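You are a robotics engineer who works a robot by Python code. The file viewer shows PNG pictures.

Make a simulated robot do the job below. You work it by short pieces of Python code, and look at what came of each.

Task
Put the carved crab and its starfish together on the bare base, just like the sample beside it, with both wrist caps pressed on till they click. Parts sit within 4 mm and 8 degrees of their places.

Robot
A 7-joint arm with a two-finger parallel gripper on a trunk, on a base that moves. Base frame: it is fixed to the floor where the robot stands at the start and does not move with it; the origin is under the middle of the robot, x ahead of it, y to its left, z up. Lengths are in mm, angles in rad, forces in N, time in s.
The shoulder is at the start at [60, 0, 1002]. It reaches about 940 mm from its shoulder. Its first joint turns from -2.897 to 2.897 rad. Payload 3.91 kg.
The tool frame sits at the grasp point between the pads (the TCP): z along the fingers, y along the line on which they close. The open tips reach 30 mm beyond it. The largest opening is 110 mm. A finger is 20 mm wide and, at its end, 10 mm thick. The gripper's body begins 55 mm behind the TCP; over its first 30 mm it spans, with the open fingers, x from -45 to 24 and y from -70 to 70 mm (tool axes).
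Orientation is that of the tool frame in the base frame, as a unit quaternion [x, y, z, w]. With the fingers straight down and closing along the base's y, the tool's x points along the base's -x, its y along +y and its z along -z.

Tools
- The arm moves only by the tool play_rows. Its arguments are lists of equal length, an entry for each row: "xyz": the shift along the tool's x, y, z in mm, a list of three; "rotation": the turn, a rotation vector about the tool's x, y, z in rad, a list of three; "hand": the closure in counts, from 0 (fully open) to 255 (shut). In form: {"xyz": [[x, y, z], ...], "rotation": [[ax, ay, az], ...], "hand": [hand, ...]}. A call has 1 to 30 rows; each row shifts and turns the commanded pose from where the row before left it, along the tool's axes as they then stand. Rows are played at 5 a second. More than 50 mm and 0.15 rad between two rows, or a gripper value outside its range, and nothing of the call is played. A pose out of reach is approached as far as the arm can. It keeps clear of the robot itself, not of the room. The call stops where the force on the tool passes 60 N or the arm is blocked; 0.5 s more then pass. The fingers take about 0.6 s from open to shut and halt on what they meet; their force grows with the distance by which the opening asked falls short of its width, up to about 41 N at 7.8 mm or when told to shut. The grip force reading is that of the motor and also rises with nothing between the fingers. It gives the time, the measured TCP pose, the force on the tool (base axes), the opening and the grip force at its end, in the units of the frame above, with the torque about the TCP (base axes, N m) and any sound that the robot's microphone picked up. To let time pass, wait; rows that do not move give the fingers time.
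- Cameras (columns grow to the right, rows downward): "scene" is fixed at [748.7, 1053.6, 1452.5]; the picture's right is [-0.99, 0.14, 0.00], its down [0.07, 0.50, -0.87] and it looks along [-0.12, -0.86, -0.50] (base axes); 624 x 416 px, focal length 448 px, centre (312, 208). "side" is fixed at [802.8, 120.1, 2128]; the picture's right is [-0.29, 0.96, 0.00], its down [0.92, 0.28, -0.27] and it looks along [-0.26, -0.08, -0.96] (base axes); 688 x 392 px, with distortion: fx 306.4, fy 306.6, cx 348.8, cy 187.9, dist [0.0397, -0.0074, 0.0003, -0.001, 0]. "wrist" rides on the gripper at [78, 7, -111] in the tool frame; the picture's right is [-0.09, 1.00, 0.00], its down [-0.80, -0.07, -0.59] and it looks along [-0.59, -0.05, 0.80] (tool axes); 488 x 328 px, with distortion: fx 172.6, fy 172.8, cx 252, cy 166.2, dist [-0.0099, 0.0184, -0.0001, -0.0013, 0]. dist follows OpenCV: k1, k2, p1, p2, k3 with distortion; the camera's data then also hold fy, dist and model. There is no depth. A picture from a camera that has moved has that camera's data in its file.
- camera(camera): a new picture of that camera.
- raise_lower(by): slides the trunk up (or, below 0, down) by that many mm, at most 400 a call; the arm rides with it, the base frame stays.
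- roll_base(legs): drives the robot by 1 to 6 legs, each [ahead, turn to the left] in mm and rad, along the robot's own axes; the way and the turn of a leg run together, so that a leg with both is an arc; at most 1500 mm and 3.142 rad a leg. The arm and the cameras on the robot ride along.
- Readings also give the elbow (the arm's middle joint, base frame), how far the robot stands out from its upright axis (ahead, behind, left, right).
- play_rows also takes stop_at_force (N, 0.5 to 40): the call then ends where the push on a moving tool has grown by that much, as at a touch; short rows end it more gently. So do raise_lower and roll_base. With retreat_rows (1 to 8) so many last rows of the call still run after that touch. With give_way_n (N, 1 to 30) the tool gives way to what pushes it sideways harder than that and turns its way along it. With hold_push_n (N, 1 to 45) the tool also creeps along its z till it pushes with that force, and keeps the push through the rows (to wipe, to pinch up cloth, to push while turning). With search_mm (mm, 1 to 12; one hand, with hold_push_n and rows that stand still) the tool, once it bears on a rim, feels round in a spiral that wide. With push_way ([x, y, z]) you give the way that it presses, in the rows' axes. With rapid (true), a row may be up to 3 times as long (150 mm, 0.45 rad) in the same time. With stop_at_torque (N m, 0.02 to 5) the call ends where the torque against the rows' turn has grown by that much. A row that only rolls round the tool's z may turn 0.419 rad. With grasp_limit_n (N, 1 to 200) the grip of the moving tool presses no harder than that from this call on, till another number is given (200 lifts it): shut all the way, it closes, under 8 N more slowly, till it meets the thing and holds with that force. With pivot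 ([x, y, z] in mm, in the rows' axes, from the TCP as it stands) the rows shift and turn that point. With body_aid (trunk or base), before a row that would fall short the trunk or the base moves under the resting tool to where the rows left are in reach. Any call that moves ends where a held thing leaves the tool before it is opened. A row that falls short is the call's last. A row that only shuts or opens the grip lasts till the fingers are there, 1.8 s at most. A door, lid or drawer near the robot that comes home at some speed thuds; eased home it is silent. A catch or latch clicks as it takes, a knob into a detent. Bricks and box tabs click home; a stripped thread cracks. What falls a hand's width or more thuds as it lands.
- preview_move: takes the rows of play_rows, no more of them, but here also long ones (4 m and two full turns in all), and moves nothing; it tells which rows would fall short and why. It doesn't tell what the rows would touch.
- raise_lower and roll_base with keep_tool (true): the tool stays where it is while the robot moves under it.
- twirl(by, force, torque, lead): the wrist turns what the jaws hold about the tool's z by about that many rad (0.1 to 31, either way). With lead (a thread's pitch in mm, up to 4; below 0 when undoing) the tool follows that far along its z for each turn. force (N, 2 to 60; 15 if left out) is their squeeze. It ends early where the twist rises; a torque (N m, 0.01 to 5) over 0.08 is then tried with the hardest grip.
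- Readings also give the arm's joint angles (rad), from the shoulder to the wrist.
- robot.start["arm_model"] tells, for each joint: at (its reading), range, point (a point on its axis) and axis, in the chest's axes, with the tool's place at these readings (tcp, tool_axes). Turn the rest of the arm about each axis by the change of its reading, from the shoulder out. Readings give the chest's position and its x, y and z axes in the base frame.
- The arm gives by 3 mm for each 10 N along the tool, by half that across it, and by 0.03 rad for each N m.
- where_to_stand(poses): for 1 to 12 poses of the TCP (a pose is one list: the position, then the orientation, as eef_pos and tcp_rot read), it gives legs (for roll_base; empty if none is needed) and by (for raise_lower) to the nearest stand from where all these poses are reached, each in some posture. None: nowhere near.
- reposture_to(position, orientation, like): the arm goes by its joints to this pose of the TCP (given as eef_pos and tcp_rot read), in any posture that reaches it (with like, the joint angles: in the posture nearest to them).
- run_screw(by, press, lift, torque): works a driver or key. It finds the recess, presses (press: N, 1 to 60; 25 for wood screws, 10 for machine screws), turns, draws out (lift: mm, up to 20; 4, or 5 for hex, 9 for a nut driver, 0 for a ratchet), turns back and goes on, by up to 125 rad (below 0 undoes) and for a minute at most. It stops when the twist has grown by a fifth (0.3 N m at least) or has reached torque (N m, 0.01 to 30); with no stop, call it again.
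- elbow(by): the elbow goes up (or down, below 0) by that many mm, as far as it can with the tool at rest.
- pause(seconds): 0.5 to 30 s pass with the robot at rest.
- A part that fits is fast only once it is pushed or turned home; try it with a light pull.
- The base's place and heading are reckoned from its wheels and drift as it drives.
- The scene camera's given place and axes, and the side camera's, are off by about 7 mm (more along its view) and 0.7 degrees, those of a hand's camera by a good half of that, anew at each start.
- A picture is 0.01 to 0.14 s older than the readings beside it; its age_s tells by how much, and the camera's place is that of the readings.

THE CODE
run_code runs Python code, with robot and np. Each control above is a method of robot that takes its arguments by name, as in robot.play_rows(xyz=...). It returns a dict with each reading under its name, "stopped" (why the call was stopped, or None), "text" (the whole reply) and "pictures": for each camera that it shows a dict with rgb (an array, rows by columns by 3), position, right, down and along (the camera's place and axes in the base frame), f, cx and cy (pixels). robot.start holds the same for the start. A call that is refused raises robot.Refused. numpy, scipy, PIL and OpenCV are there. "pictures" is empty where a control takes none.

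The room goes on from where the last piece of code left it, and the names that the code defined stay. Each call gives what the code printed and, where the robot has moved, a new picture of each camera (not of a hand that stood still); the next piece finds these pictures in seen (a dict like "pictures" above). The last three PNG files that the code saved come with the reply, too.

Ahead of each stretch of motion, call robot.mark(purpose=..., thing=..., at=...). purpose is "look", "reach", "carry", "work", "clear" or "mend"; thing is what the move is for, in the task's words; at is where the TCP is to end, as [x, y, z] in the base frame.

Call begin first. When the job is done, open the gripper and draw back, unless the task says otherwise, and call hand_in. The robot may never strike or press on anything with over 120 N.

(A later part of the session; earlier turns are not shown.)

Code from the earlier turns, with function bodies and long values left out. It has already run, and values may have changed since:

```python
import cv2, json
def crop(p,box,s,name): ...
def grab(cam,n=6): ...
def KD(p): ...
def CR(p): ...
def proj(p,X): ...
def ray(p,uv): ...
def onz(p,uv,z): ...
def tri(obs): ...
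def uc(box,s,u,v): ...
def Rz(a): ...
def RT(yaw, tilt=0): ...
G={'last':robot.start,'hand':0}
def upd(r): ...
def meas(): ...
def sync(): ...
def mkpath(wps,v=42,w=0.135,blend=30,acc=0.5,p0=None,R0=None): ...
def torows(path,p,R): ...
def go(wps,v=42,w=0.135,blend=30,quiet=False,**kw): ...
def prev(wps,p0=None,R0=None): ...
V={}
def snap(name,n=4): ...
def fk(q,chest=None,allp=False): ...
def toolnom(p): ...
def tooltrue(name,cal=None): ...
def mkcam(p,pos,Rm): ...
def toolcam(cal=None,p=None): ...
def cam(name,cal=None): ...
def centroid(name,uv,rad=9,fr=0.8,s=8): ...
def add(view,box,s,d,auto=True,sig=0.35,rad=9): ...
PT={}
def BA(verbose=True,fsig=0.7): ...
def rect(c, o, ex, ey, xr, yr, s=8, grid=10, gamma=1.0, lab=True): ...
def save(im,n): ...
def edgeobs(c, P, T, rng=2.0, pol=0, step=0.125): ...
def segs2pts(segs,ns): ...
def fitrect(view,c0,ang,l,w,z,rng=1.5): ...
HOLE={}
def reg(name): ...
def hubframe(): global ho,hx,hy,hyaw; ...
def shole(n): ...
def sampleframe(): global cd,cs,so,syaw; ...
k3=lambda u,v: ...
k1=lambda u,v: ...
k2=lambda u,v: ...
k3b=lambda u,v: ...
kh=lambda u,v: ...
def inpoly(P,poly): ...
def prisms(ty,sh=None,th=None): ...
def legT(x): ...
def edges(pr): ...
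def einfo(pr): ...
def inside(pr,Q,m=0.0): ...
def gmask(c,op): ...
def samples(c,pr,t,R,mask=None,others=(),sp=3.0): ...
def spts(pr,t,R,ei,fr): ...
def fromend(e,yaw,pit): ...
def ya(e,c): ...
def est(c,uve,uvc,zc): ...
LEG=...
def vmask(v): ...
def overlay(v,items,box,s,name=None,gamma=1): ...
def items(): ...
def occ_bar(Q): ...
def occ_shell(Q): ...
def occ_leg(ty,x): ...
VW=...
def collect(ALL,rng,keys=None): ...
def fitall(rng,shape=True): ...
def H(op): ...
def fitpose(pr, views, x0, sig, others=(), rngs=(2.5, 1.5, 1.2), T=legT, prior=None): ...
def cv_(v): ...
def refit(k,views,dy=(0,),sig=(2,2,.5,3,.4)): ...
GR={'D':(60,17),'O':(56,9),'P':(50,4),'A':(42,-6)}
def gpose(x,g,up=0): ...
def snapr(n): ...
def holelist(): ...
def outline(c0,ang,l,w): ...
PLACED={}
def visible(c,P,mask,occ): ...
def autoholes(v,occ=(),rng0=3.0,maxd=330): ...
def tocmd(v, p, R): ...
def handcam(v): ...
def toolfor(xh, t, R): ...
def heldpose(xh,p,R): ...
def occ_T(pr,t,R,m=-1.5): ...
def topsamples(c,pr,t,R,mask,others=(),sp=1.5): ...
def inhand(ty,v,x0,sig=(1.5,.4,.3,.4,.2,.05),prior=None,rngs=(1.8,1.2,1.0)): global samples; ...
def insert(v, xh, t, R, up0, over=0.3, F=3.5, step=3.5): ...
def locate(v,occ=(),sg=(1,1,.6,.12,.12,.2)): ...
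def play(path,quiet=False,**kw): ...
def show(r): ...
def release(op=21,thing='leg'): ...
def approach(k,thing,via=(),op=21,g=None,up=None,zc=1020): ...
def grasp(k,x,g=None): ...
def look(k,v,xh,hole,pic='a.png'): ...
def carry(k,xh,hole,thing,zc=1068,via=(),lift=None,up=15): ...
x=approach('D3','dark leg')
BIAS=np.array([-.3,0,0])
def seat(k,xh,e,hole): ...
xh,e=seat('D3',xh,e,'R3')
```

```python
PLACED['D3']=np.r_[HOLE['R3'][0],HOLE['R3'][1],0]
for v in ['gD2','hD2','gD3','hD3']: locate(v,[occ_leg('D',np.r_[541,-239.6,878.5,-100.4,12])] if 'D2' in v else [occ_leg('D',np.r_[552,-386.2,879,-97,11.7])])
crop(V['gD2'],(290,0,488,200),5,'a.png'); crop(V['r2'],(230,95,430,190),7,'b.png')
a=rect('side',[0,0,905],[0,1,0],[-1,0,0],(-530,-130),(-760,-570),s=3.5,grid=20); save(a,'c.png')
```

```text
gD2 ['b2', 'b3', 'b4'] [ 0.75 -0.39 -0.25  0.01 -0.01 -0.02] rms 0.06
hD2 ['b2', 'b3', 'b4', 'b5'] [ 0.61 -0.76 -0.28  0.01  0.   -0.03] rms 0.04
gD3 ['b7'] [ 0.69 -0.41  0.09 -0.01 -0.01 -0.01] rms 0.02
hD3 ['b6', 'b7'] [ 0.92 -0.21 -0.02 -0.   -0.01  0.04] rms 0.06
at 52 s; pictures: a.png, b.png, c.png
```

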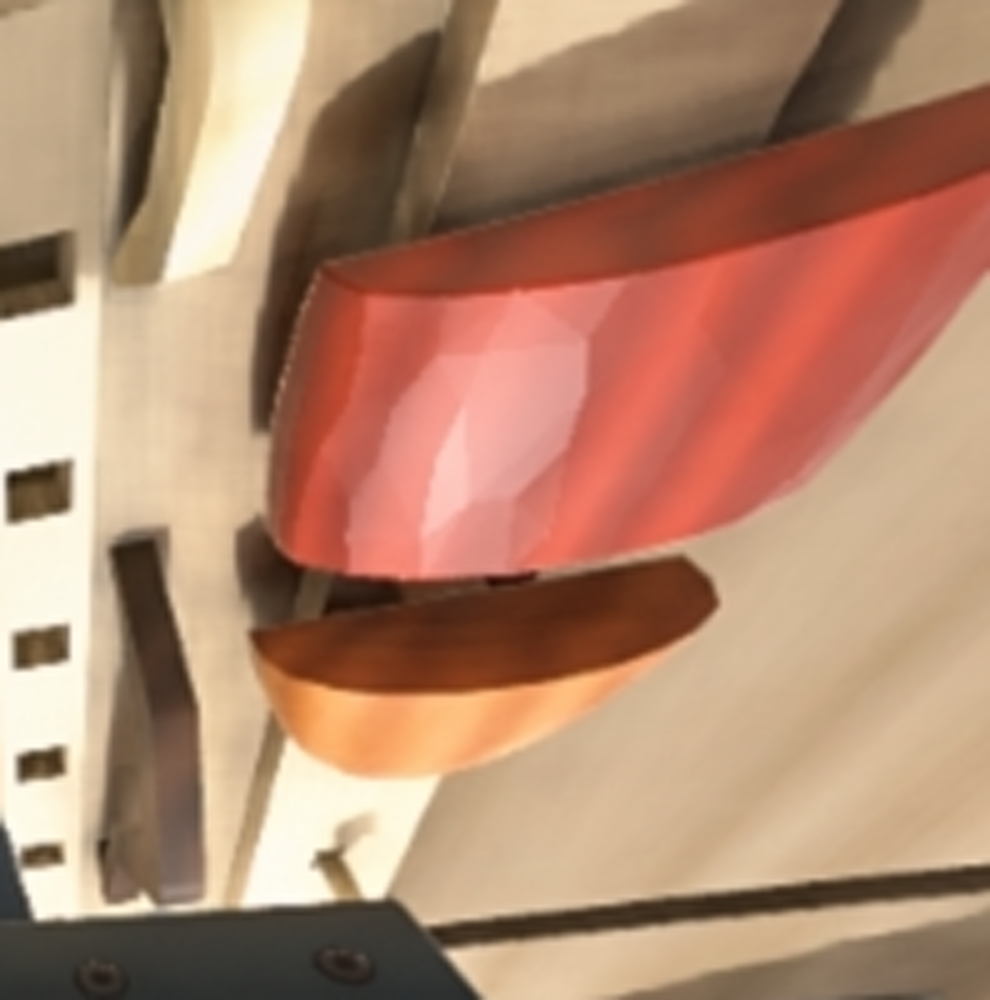

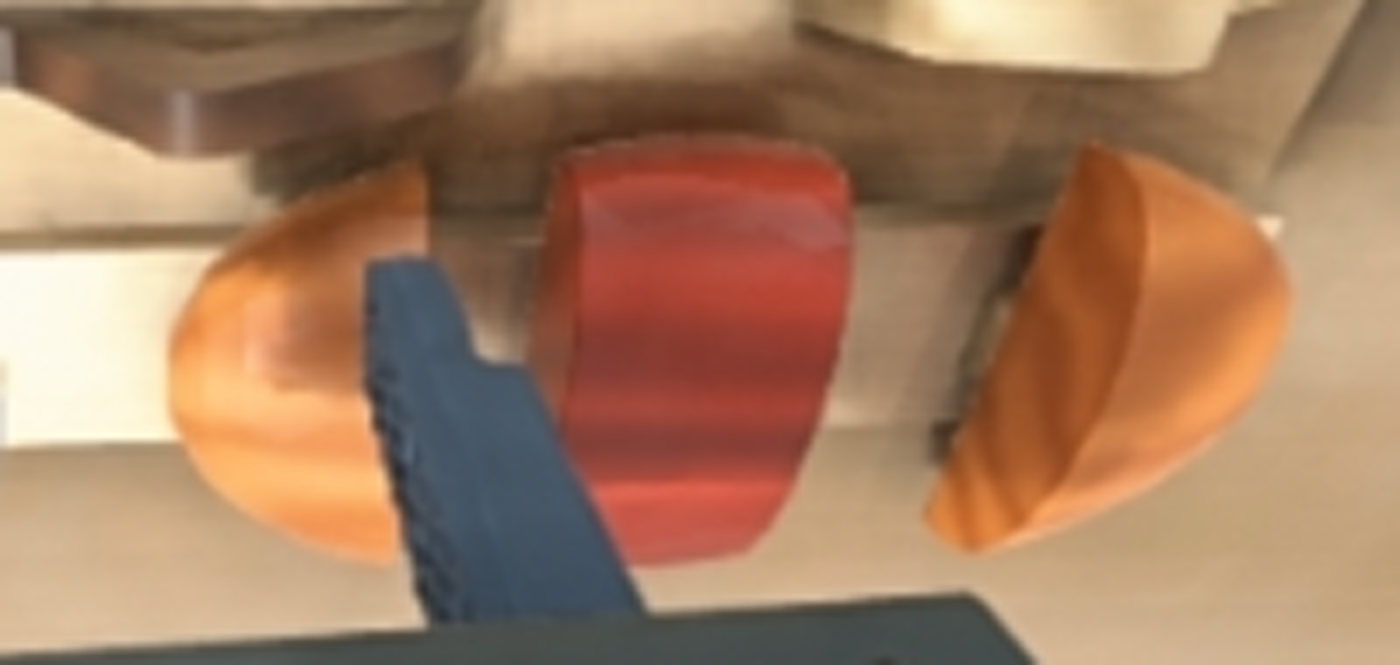

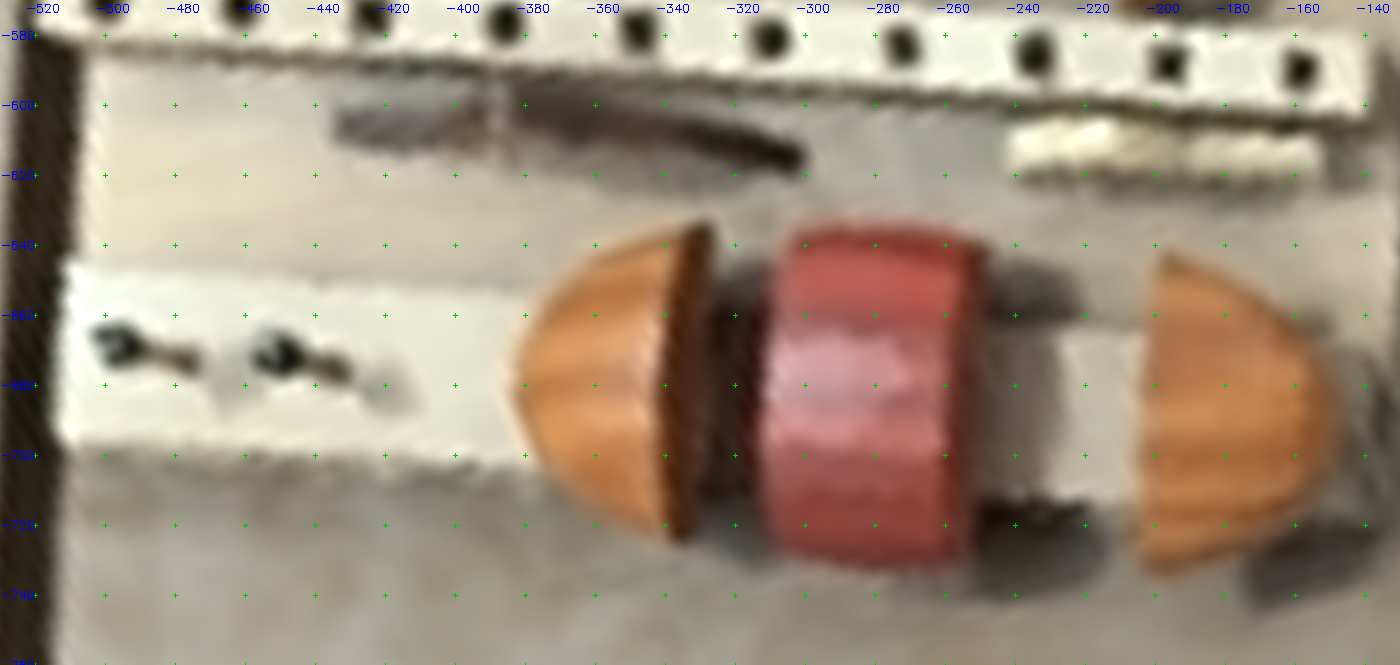

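```python
gp,gR=gpose(LEG['D4'],GR['D'],32)
print(prev([(G['p']+[0,0,70],G['R']),(gp+[0,0,60],gR),(gp,gR)]))
release(21,'dark leg')
x=approach('D4','dark leg',via=[([640,-60,1035],RT(62,5),H(21))],zc=1035)
print(G['last']['joint angles'])
```

```text
every row is in reach
t 56.6 pos [ 606.3 -393.1  972.3] err [ 0.92 -0.36  0.68] rerr [0.19 0.2  0.07] F [0.0, -0.3, 0.6] T [-0.01, 0.01, 0.0] open 20.1 gf 0.1 stop None
D4 [ 602.7  -436.06  878.79   86.45   12.17] -> [ 603.01 -434.66  878.82   86.61   12.17] 0.55
[1.393, 0.73, 0.942, 1.323, -0.384, 1.461, -2.009]
at 57 s; pictures: scene, wrist, side, a.png
```

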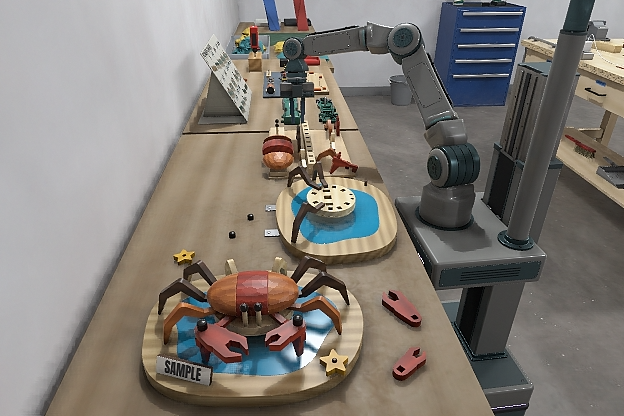

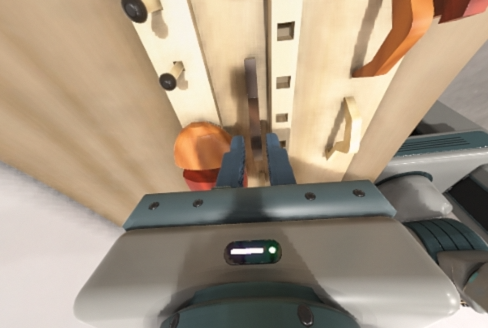

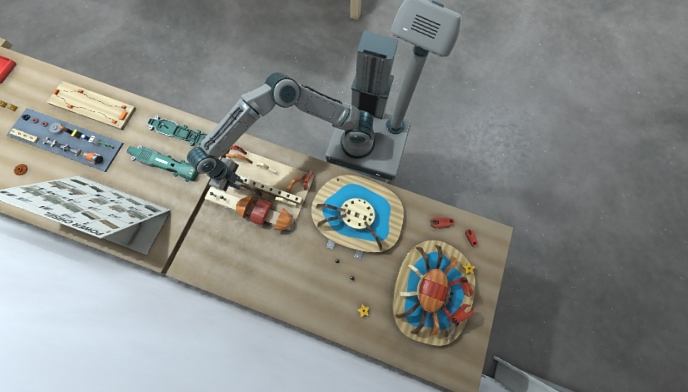

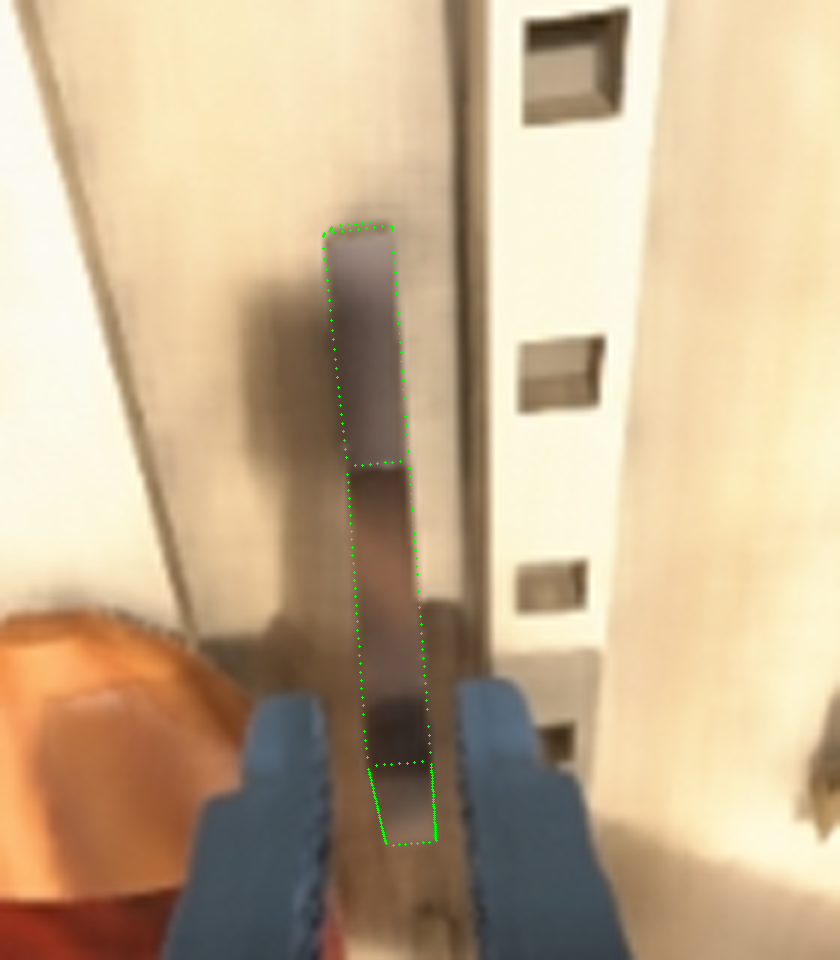

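```python
print(G['last']['elbow'])
xh=grasp('D4',x)
OFF=np.array([-1.0,0.4,1.3])
xh,e=carry('D4',xh,'R2','dark leg',zc=1072)
print(G['last']['joint angles'],G['last']['elbow'])
```

```text
[300.2, -260.3, 1212.2]
t 58.1 pos [ 605.5 -383.1  941.8] err [0.26 1.42 1.64] rerr [0.06 0.06 0.05] F [-0.4, 0.0, -1.5] T [0.01, -0.04, 0.0] open 10.1 gf 41.0 stop None
inhand [-62.27  -0.18 -49.95  -0.02   0.02   0.  ] 0.52
t 63.2 pos [602.7 213.1 984.5] err [-1.74  1.18  0.87] rerr [ 0.11  0.07 -0.14] F [0.7, -0.2, 0.3] T [0.03, 0.01, -0.02] open 10.0 gf 41.4 stop None
iD4 ['R0', 'R1', 'R4', 'sR'] [-0.67 -0.61 -0.26  0.01  0.01  0.03] rms 0.09
inhand [-62.42  -0.23 -50.02   0.04  -0.01  -0.  ] 0.81 peg rel hole [-0.7  -0.03 14.02] [ 0.12 -0.09 -0.03] true-cmd [-0.98 -0.27  0.52]
[1.611, -0.443, 1.834, 1.848, 0.463, 1.21, -1.26] [268.5, 170.9, 1281.9]
at 63 s; pictures: scene, wrist, side, a.png
```

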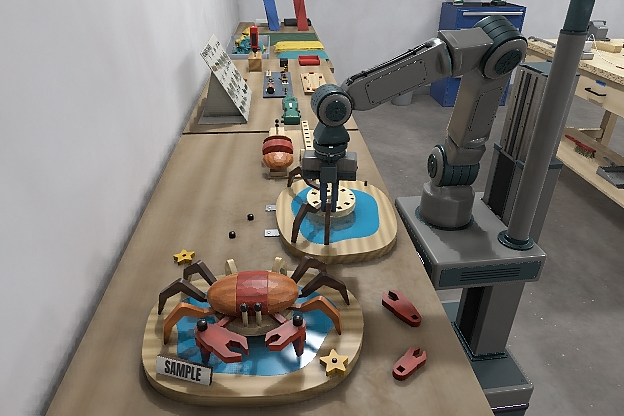

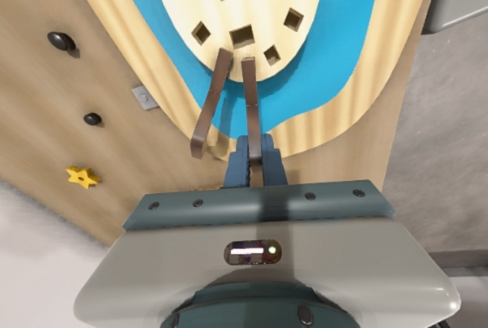

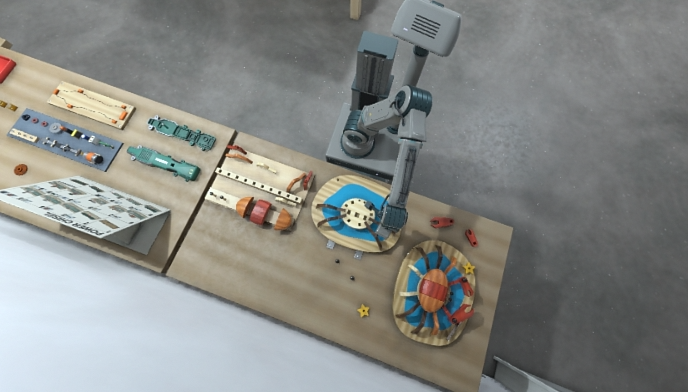

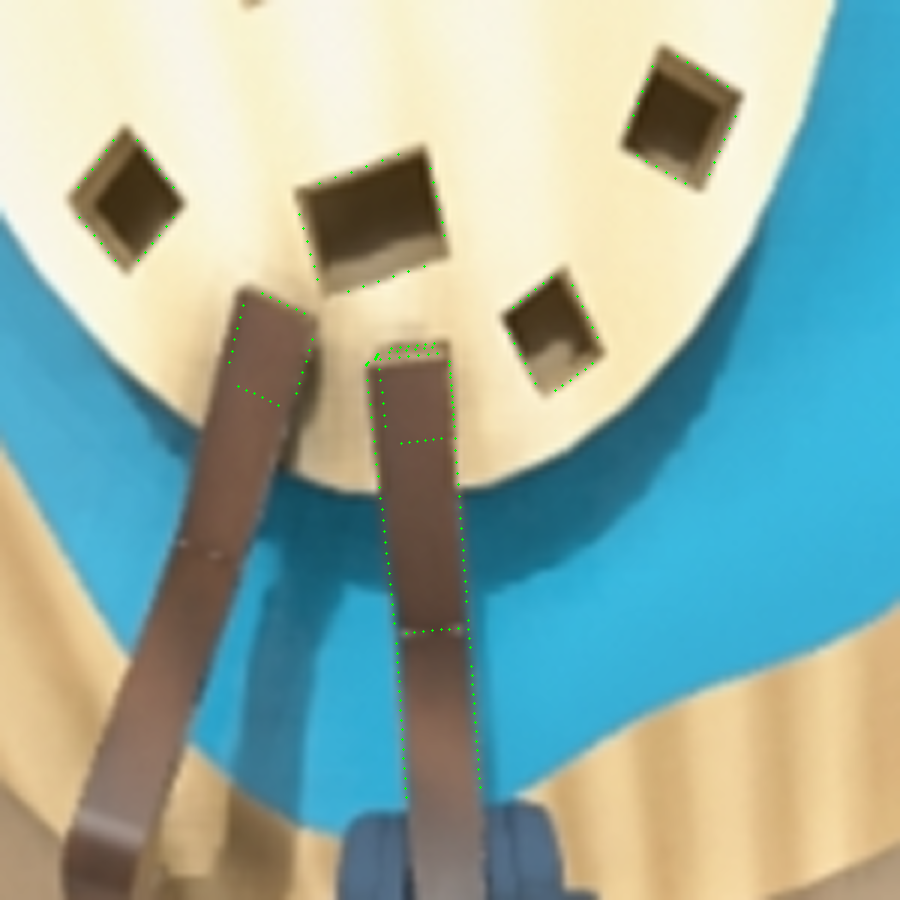

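```python
xh,e=seat('D4',xh,e,'R2')
```

```text
t 64.7 pos [602.8 214.  971.1] err [-1.59  1.58  1.89] rerr [ 0.22  0.16 -0.16] F [-0.3, -0.5, -0.3] T [-0.05, 0.01, 0.03] open 10.0 gf 40.9 stop None
left to seat [-1.59  1.58  1.59]
kD4 ['R0', 'R1', 'R4', 'sR'] [-0.88 -0.77  0.18 -0.02  0.02 -0.04] rms 0.05
inhand [-64.07  -0.26 -49.89   0.12   0.02  -0.  ] 0.77 peg rel hole [-1.77  0.24  0.96] [ 0.14 -0.05  0.01] true-cmd [-1.01 -0.09  1.68]
at 65 s; pictures: scene, wrist, side, b.png
```

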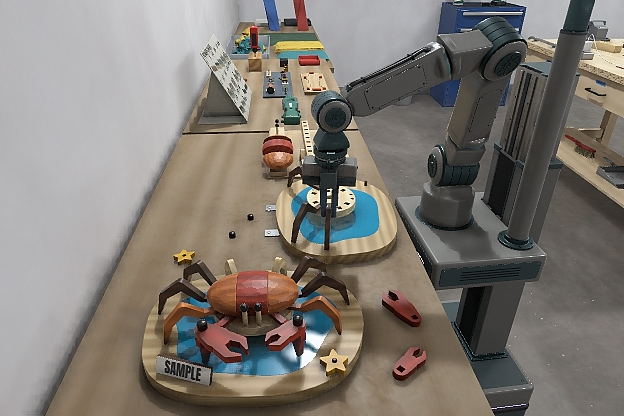

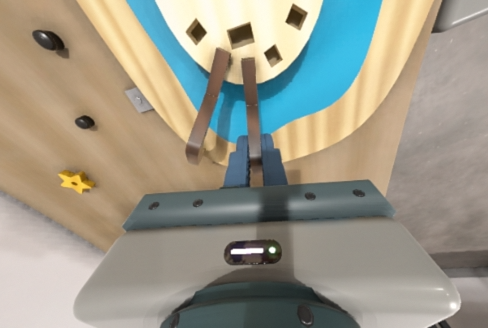

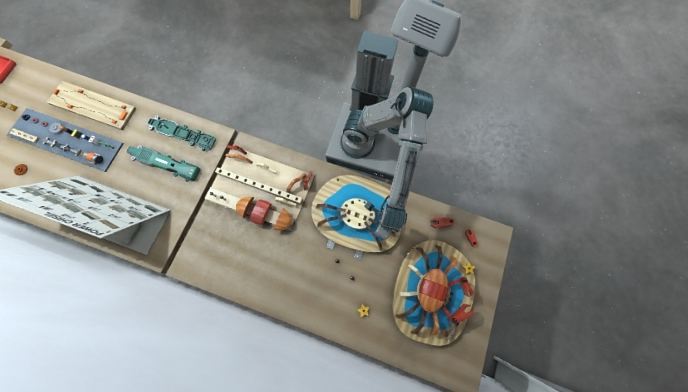

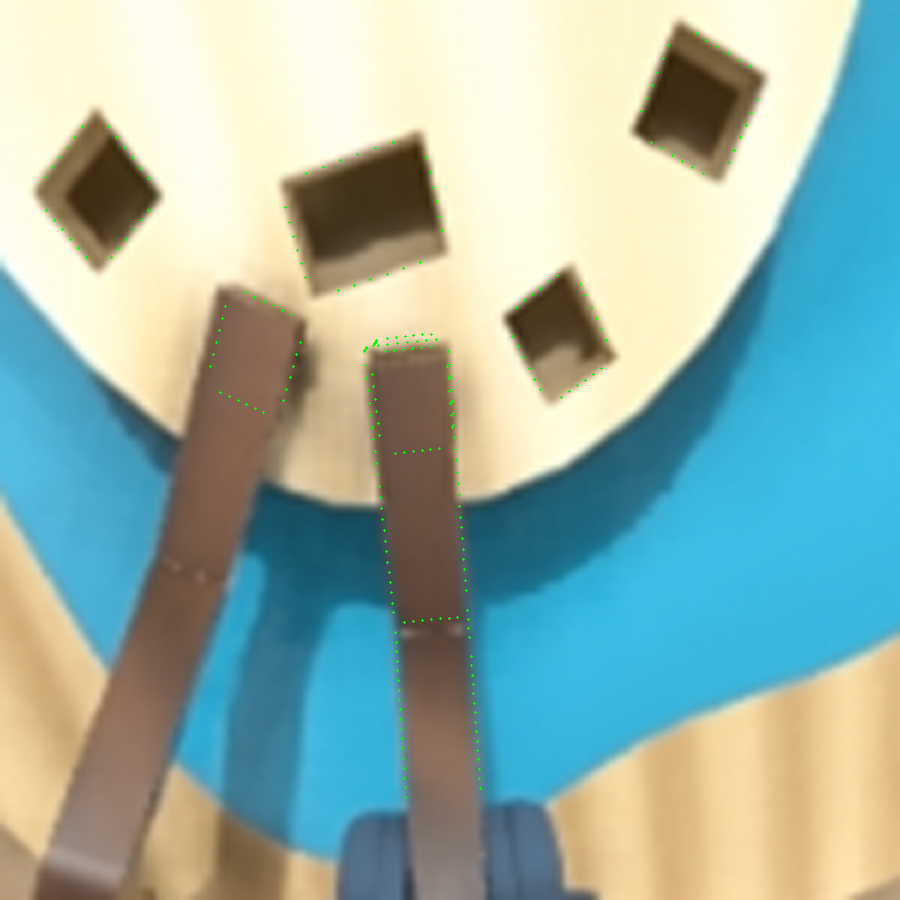

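```python
PLACED['D4']=np.r_[HOLE['R2'][0],HOLE['R2'][1],0]
tc=toolcam()
for uv in [(1255,282),(1180,262),(1120,122),(1420,625),(255,345),(325,322),(385,178),(120,680)]:
    d=ray(tc,uc((180,120),10,*uv))[0]; print(uv,tc['position']+d*(10-tc['position'][0])/d[0])
VW['O1']+=['gD4','gD3']; VW['A1']+=['gD3']; VW['P2']+=['gD2','hD2']; VW['O2']+=['gD2']; VW['P1']+=['gD4','hD1']
locate('gD4',[occ_leg('D',np.r_[603,-434.7,878.8,86.6,12.2])])
for k in LEG:
    x,sc=refit(k,VW[k],sig=(2,2,1,2,.3)); LEG[k]=x; print(k,x,round(sc,2))
```

```text
(1255, 282) [10.   39.25 -0.74]
(1180, 262) [10.   34.33  3.12]
(1120, 122) [10.   34.18 28.76]
(1420, 625) [ 10.    39.34 -40.32]
(255, 345) [ 10.   -39.52   1.08]
(325, 322) [ 10.   -34.35   3.86]
(385, 178) [ 10.   -33.69  29.4 ]
(120, 680) [ 10.   -39.08 -37.84]
gD4 ['b6', 'b7', 'b8'] [-0.21 -1.74  0.27 -0.02  0.01 -0.07] rms 0.10
P1 [ 499.57 -292.23  879.19  -96.57   17.87] 0.54
P2 [ 611.16 -165.4   879.9   -89.61   17.24] 0.66
O1 [ 488.83 -508.71  879.64   90.93   13.7 ] 0.68
O2 [ 477.05 -168.46  879.09  -24.94   13.99] 0.63
A1 [ 451.2  -517.43  879.68   86.76   21.67] 0.6
A2 [ 461.23 -143.62  878.89   -0.55   21.93] 0.63
at 65 s; pictures: none, as the robot has not moved
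```

```python
GR['O']=(57,11)
gp,gR=gpose(LEG['O1'],GR['O'],32)
print(prev([(G['p']+[0,0,70],G['R']),(gp+[0,0,60],gR),(gp,gR)]))
release(21,'dark leg')
x=approach('O1','orange leg',via=[([560,-100,1035],RT(84,6),H(21))],zc=1035)
print(G['last']['joint angles'],G['last']['elbow'])
```

```text
every row is in reach
t 70.1 pos [ 487.3 -470.5  962.9] err [-0.91  0.02 -0.72] rerr [ 0.19 -0.19  0.02] F [1.1, 0.4, -0.7] T [-0.01, 0.0, 0.0] open 20.0 gf 0.0 stop None
O1 [ 488.83 -508.71  879.64   90.93   13.7 ] -> [ 489.13 -506.35  879.6    90.84   13.67] 0.62
[1.463, 0.646, 0.6, 1.319, -0.204, 1.471, -2.475] [269.0, -249.3, 1226.3]
at 70 s; pictures: scene, wrist, side, a.png
```

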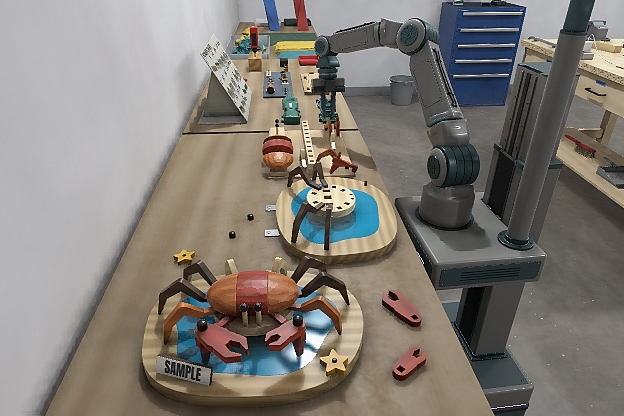

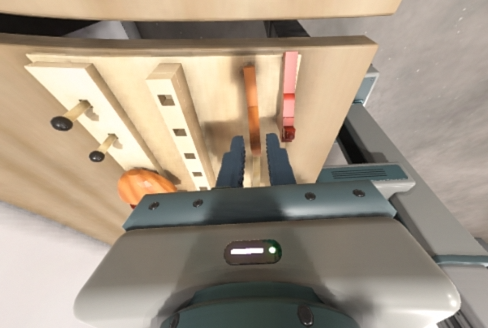

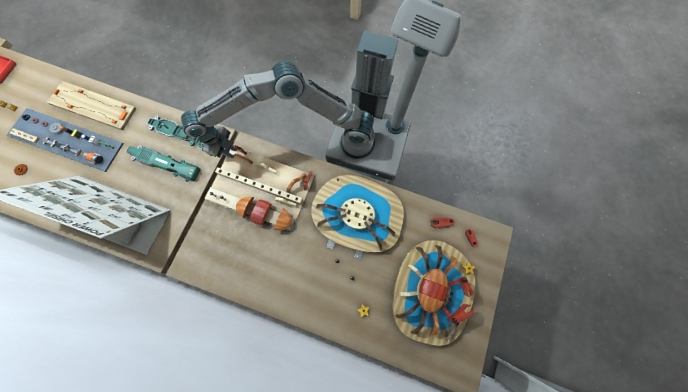

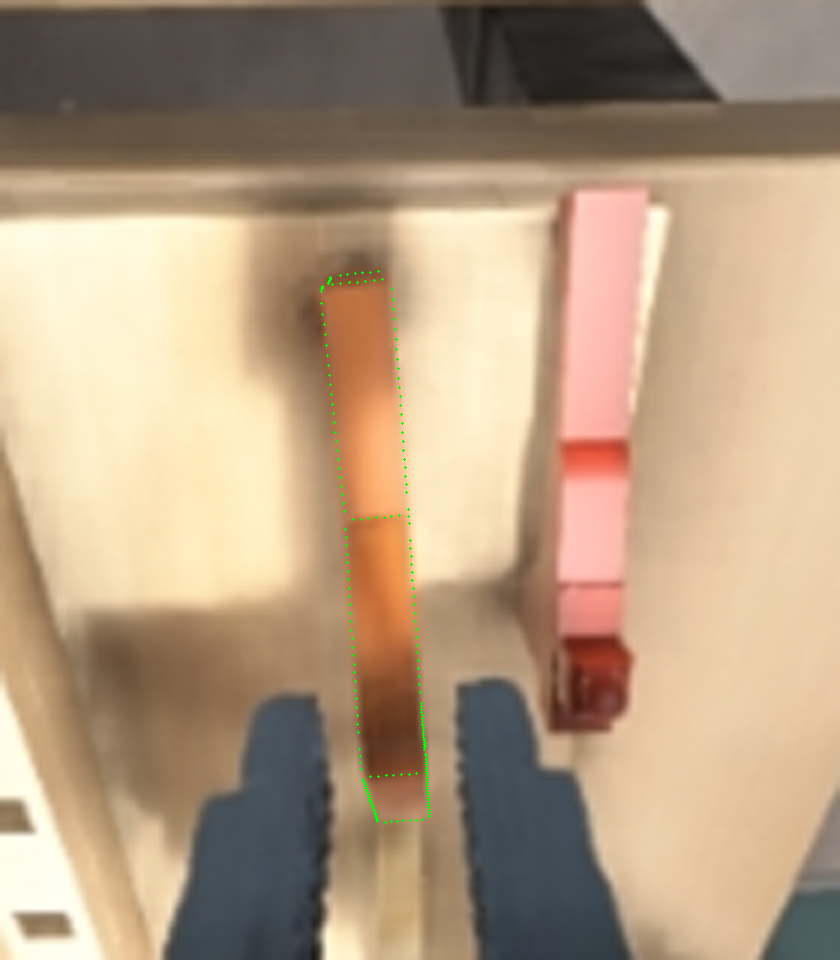

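```python
xh=grasp('O1',x)
OFF=np.array([-1.0,-.3,1.0])
xh,e=carry('O1',xh,'R1','orange leg',zc=1068)
print(G['last']['joint angles'],G['last']['elbow'])
```

```text
t 71.8 pos [ 488.1 -460.2  934.5] err [-0.69  0.07  1.3 ] rerr [ 0.09  0.09 -0.07] F [-0.1, 0.2, 0.3] T [0.0, -0.04, -0.03] open 10.1 gf 40.9 stop None
inhand [-58.03  -0.18 -40.97   0.03   0.01   0.  ] 0.72
t 77.3 pos [554.6 207.7 976.4] err [0.77 0.15 1.43] rerr [ 0.19 -0.14  0.09] F [-1.0, -0.1, 0.3] T [0.0, -0.02, 0.01] open 10.1 gf 41.8 stop None
iO1 ['R0', 'sR', 'eR'] [-1.07 -1.27  0.22 -0.03  0.01 -0.05] rms 0.04
inhand [-59.34  -0.17 -40.92  -0.14   0.02   0.  ] 0.69 peg rel hole [-2.35 -0.45 15.17] [-0.13 -0.17 -0.16] true-cmd [-0.36 -1.33  1.28]
[1.337, -0.644, 1.452, 2.007, 0.674, 1.293, -1.953] [207.8, 225.5, 1249.7]
at 77 s; pictures: scene, wrist, side, a.png
```

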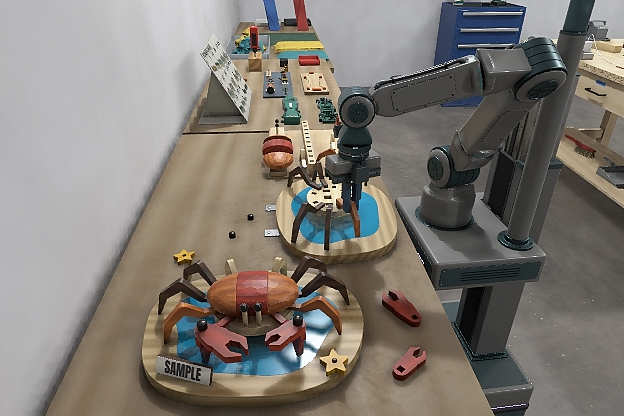

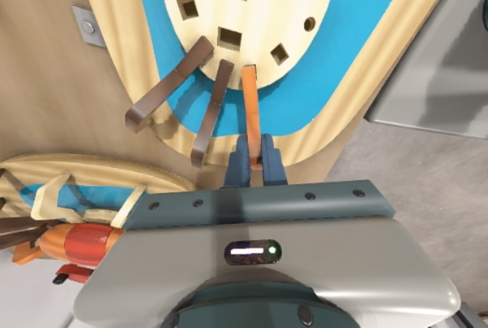

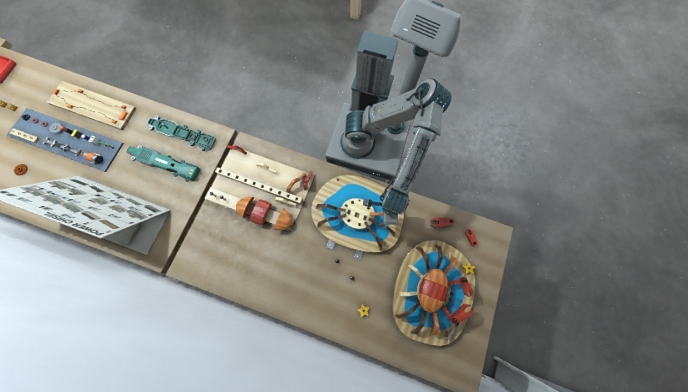

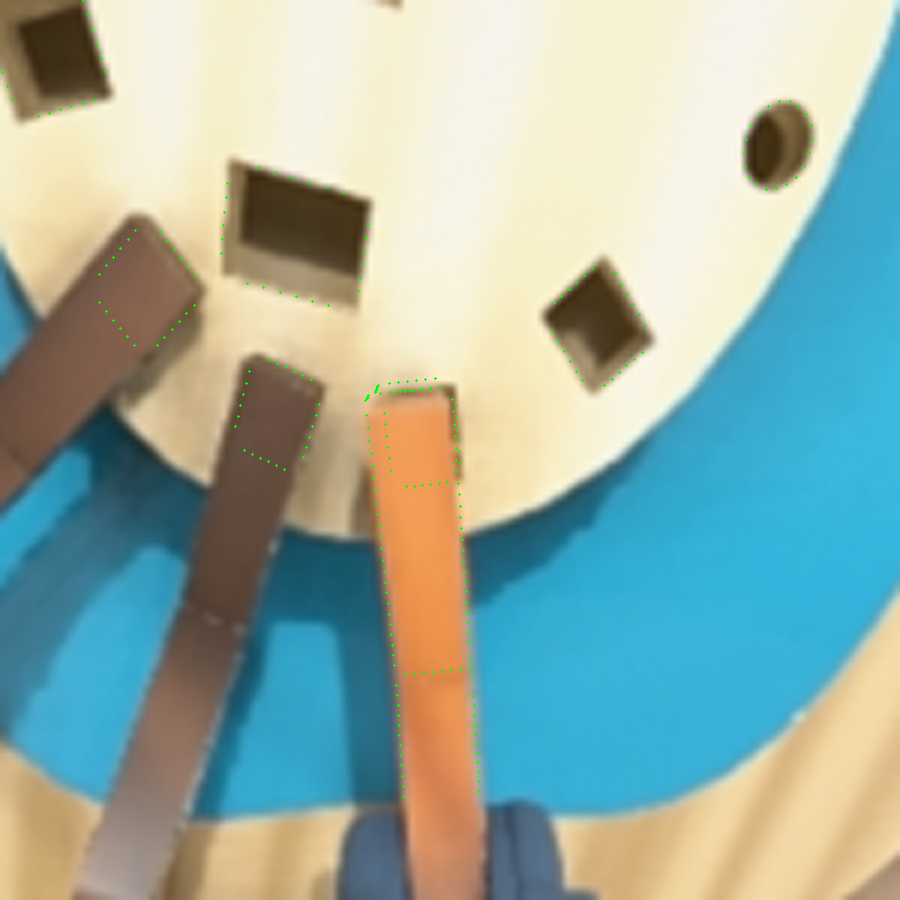

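```python
def strip(v,xh,s=20):
    c=handcam(v); t,R=legT(xh); o=t+R.apply([0,0,8])
    return rect(c,o,R.apply([1,0,0]),R.apply([0,1,0]),(-13,37),(-9,9),s=s,grid=0)
def strips(vs,xh,name='a.png',s=20):
    ims=[]
    for v in vs:
        im=strip(v,xh,s)
        for u in (-5.5,29.1):
            X=int((u+13)*s); cv2.line(im,(X,0),(X,60),(0,255,0),1); cv2.line(im,(X,300),(X,360),(0,255,0),1)
        for w in (-5.5,5.5):
            Y=int((9-w)*s); cv2.line(im,(300,Y),(400,Y),(0,255,0),1); cv2.line(im,(700,Y),(800,Y),(0,255,0),1)
        ims.append(im)
    save(np.vstack(ims),name)
xh=np.array([-57,-.18,-41,0,0,0.]); strips(['hO1','iO1'],xh)
strips(['hD4','iD4','kD4'],np.array([-62.42,-.23,-50,0,0,0.]),'b.png')
```

```text
at 77 s; pictures: a.png, b.png
```

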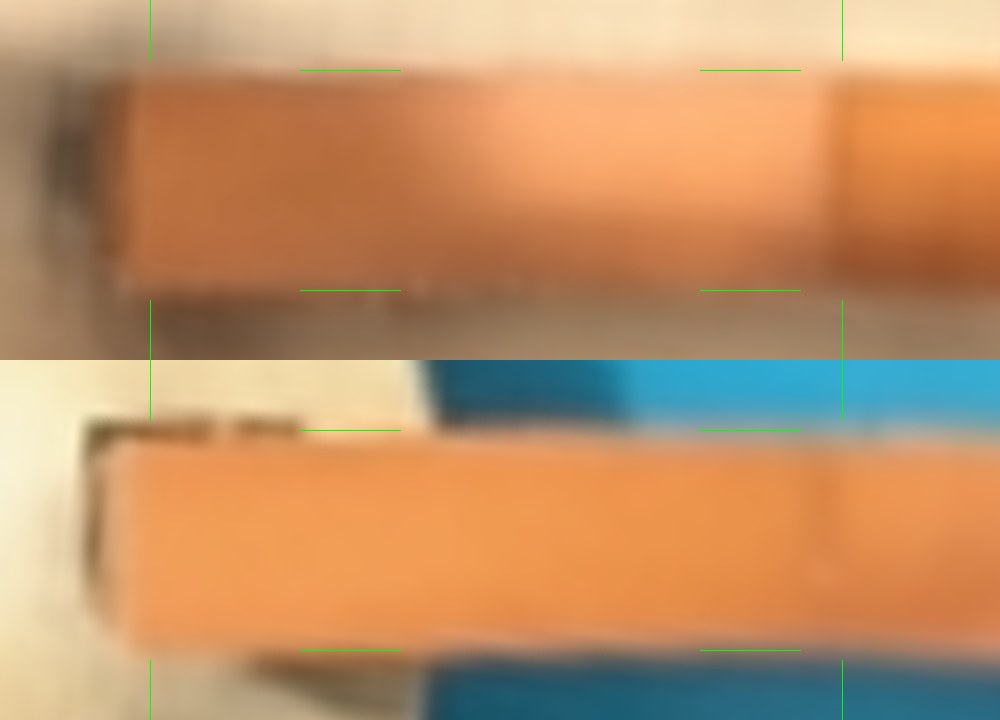

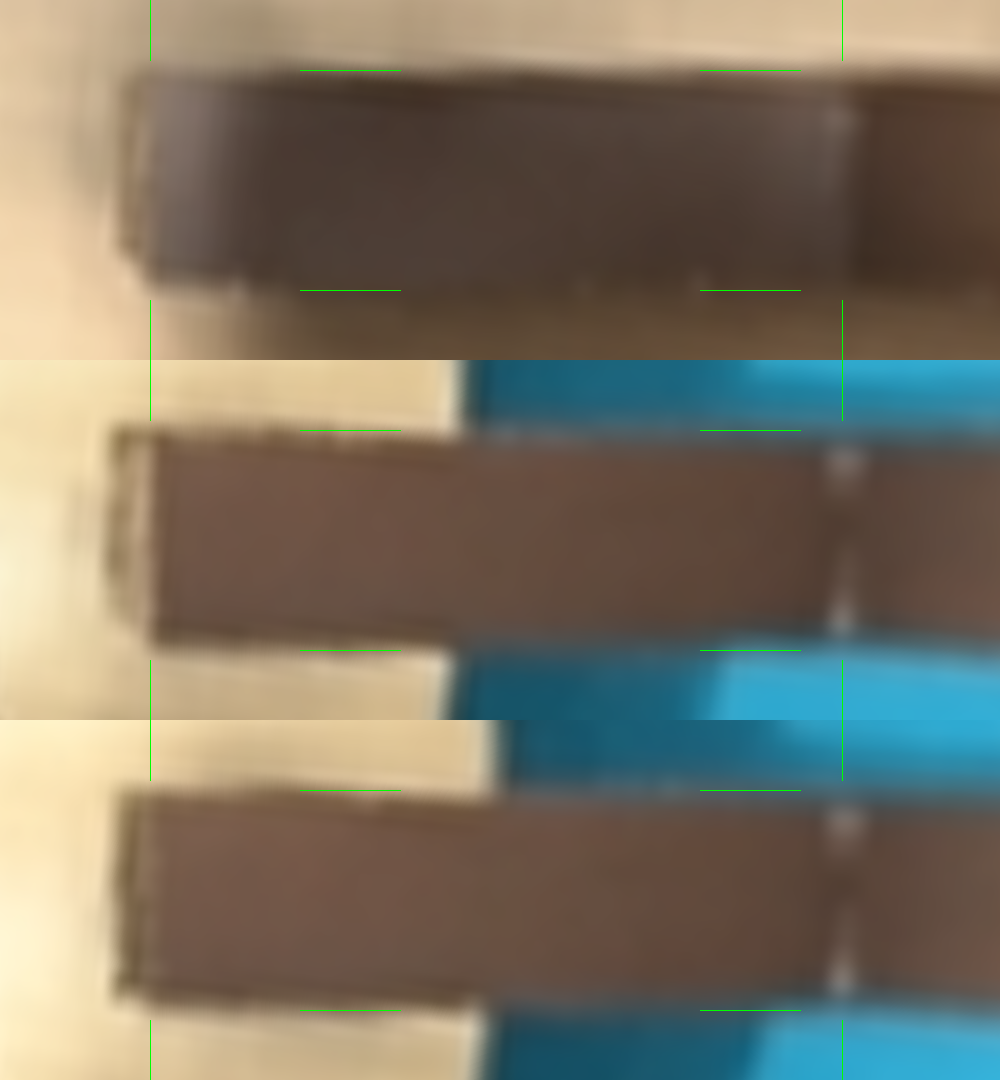

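```python
def look(k,v,xh,hole,pic='a.png'):
    ty=k[0]; snapr(v); x1=np.array(xh,float)
    locate(v,[occ_T(prisms(ty),*heldpose(x1,*tooltrue(v)),-.5)]); t,R=heldpose(x1,*tooltrue(v)); hp,ha=HOLE[hole]
    e=Rz(ha).inv().apply(t-hp); print('peg rel hole',e,np.degrees((Rz(ha).inv()*R).as_rotvec()),'true-cmd',tooltrue(v)[0]-G['p'])
    if pic: strips(['h'+k,v],x1,pic)
    return x1,e
xh=np.array([-58.03,-.18,-41,0,0,0.])
xh,e=seat('O1',xh,np.array([-1.04,-.45,15]),'R1')
```

```text
jO1 ['R0', 'sR', 'eR'] [-0.13 -0.53  0.27 -0.02  0.   -0.08] rms 0.05
peg rel hole [ 0.36 -0.97 13.67] [-0.18 -0.21 -0.03] true-cmd [ 0.35 -0.62  1.66]
t 79.5 pos [552.8 209.  961.5] err [0.27 1.44 2.46] rerr [ 0.12 -0.25  0.04] F [-0.8, 1.0, 2.7] T [-0.02, -0.06, 0.0] open 10.1 gf 41.7 stop None
left to seat [0.27 1.44 2.16]
kO1 ['R0', 'sR', 'eR'] [-0.56 -1.14  0.35 -0.03  0.01 -0.17] rms 0.05
peg rel hole [-0.44  0.5   0.46] [ 0.07  0.31 -0.1 ] true-cmd [-0.01 -0.63  2.11]
at 80 s; pictures: scene, wrist, side, b.png
```

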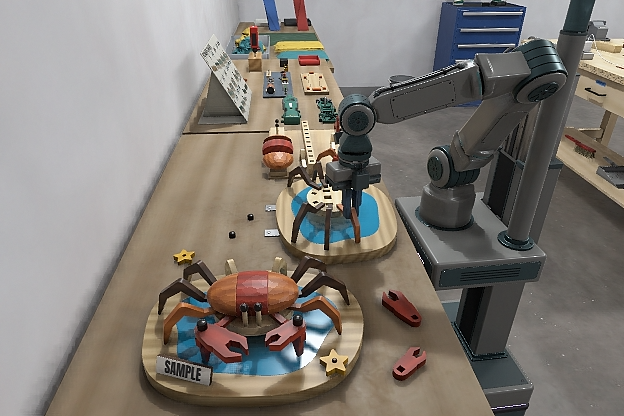

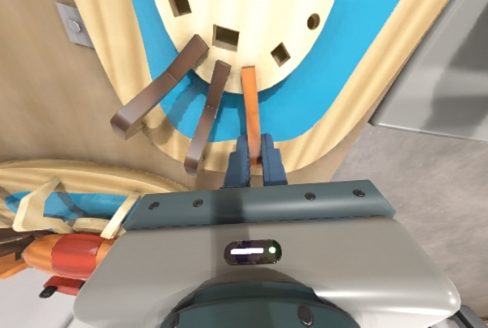

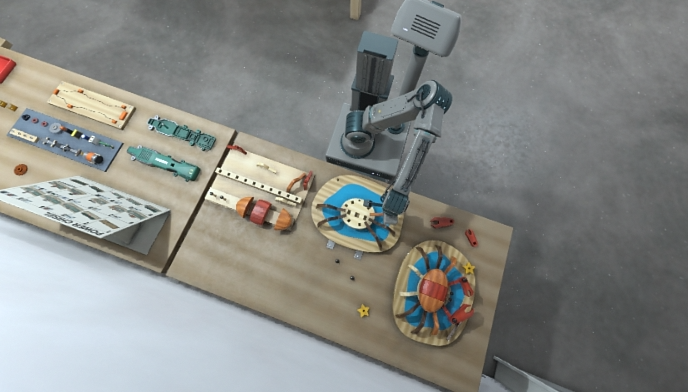

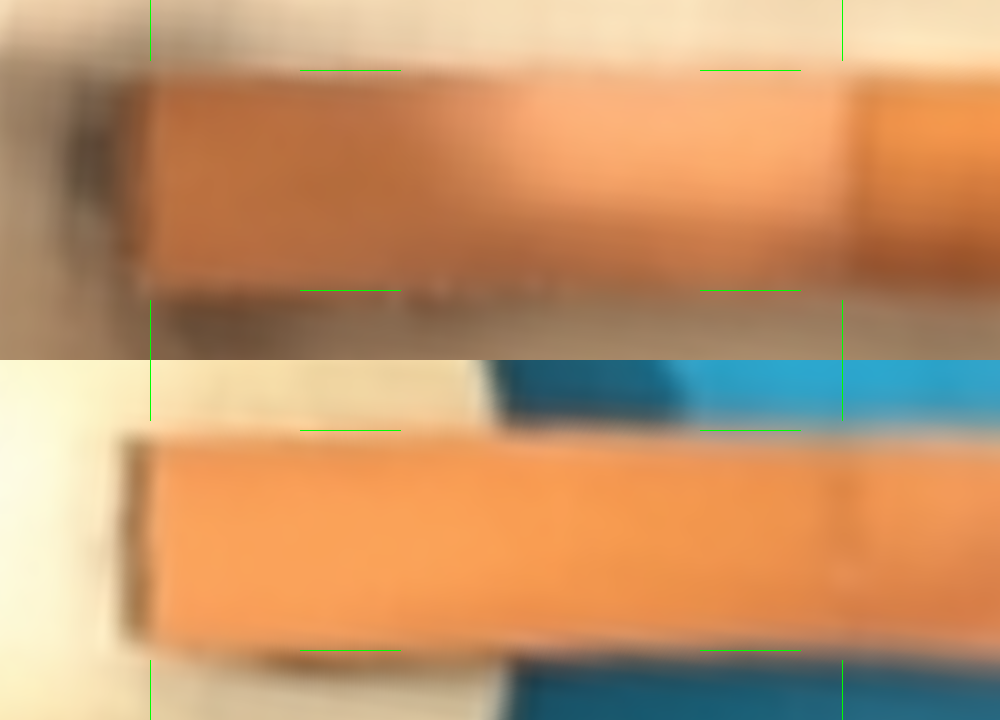

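```python
PLACED['O1']=np.r_[HOLE['R1'][0],HOLE['R1'][1],0]
GR['A']=(45,-7)
gp,gR=gpose(LEG['A1'],GR['A'],32)
print(prev([(G['p']+[0,0,70],G['R']),([530,-100,1030],RT(93,10)),(gp+[0,0,60],gR),(gp,gR),gpose(LEG['A1'],GR['A'])]))
release(21,'orange leg')
x=approach('A1','red arm',via=[([530,-100,1030],RT(93,10),H(21))],zc=1030)
print(G['last']['joint angles'],G['last']['elbow'])
```

```text
every row is in reach
t 85.1 pos [ 451.7 -495.4  946.1] err [-0.76 -0.19  0.55] rerr [ 0.26 -0.27 -0.11] F [0.3, -0.5, -1.0] T [0.0, -0.02, 0.03] open 19.7 gf 0.0 stop None
A1 [ 451.2  -517.43  879.68   86.76   21.67] -> [ 451.75 -515.57  879.67   86.81   21.63] 0.67
[1.543, 0.763, 0.634, 1.215, -0.195, 1.595, -2.475] [253.7, -282.3, 1196.6]
at 85 s; pictures: scene, wrist, side, a.png
```

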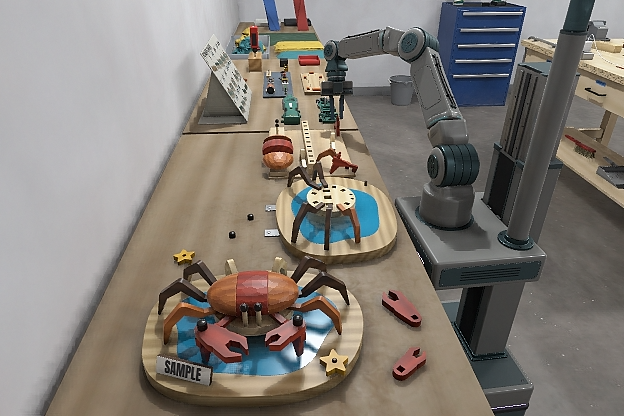

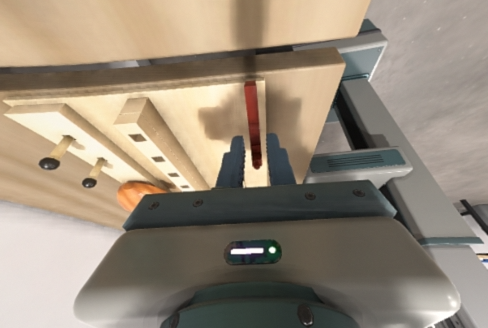

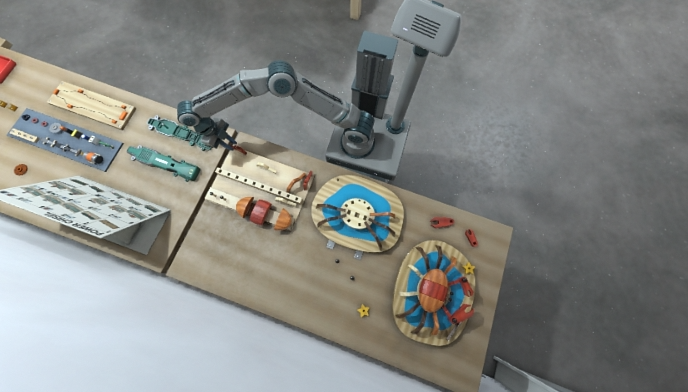

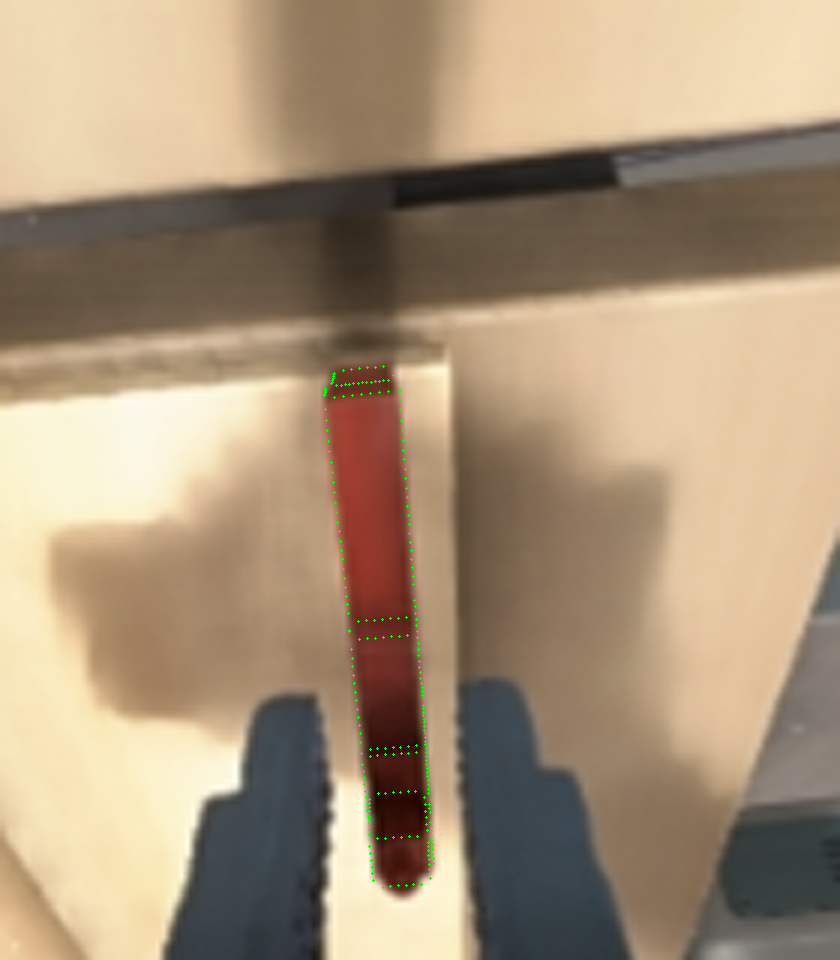

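```python
xh=grasp('A1',x)
OFF=np.array([0,-1,1.5])
xh,e=carry('A1',xh,'R0','red arm',zc=1040)
print(G['last']['joint angles'],G['last']['elbow'])
```

```text
t 86.6 pos [ 452.4 -481.   915.8] err [-1.3   0.88 -1.33] rerr [ 0.02 -0.27 -0.08] F [0.3, 0.0, 1.2] T [0.01, -0.02, -0.04] open 10.4 gf 40.7 stop None
inhand [-45.21  -0.22 -22.99  -0.04  -0.     0.  ] 0.76
t 91.7 pos [510.8 166.1 957.3] err [-0.5   1.74  0.81] rerr [ 0.11 -0.04 -0.24] F [-0.4, 0.3, -0.6] T [0.01, 0.01, 0.05] open 10.5 gf 40.9 stop None
iA1 ['L0', 'sR', 'eL', 'eR'] [-0.28 -1.15  0.3  -0.02  0.    0.01] rms 0.06
peg rel hole [ 0.58 -0.42 14.27] [-0.05 -0.03 -0.23] true-cmd [-0.04 -0.19  0.8 ]
[1.208, -0.688, 1.278, 2.206, 0.695, 1.257, -2.679] [177.8, 231.2, 1244.8]
at 92 s; pictures: scene, wrist, side, a.png
```

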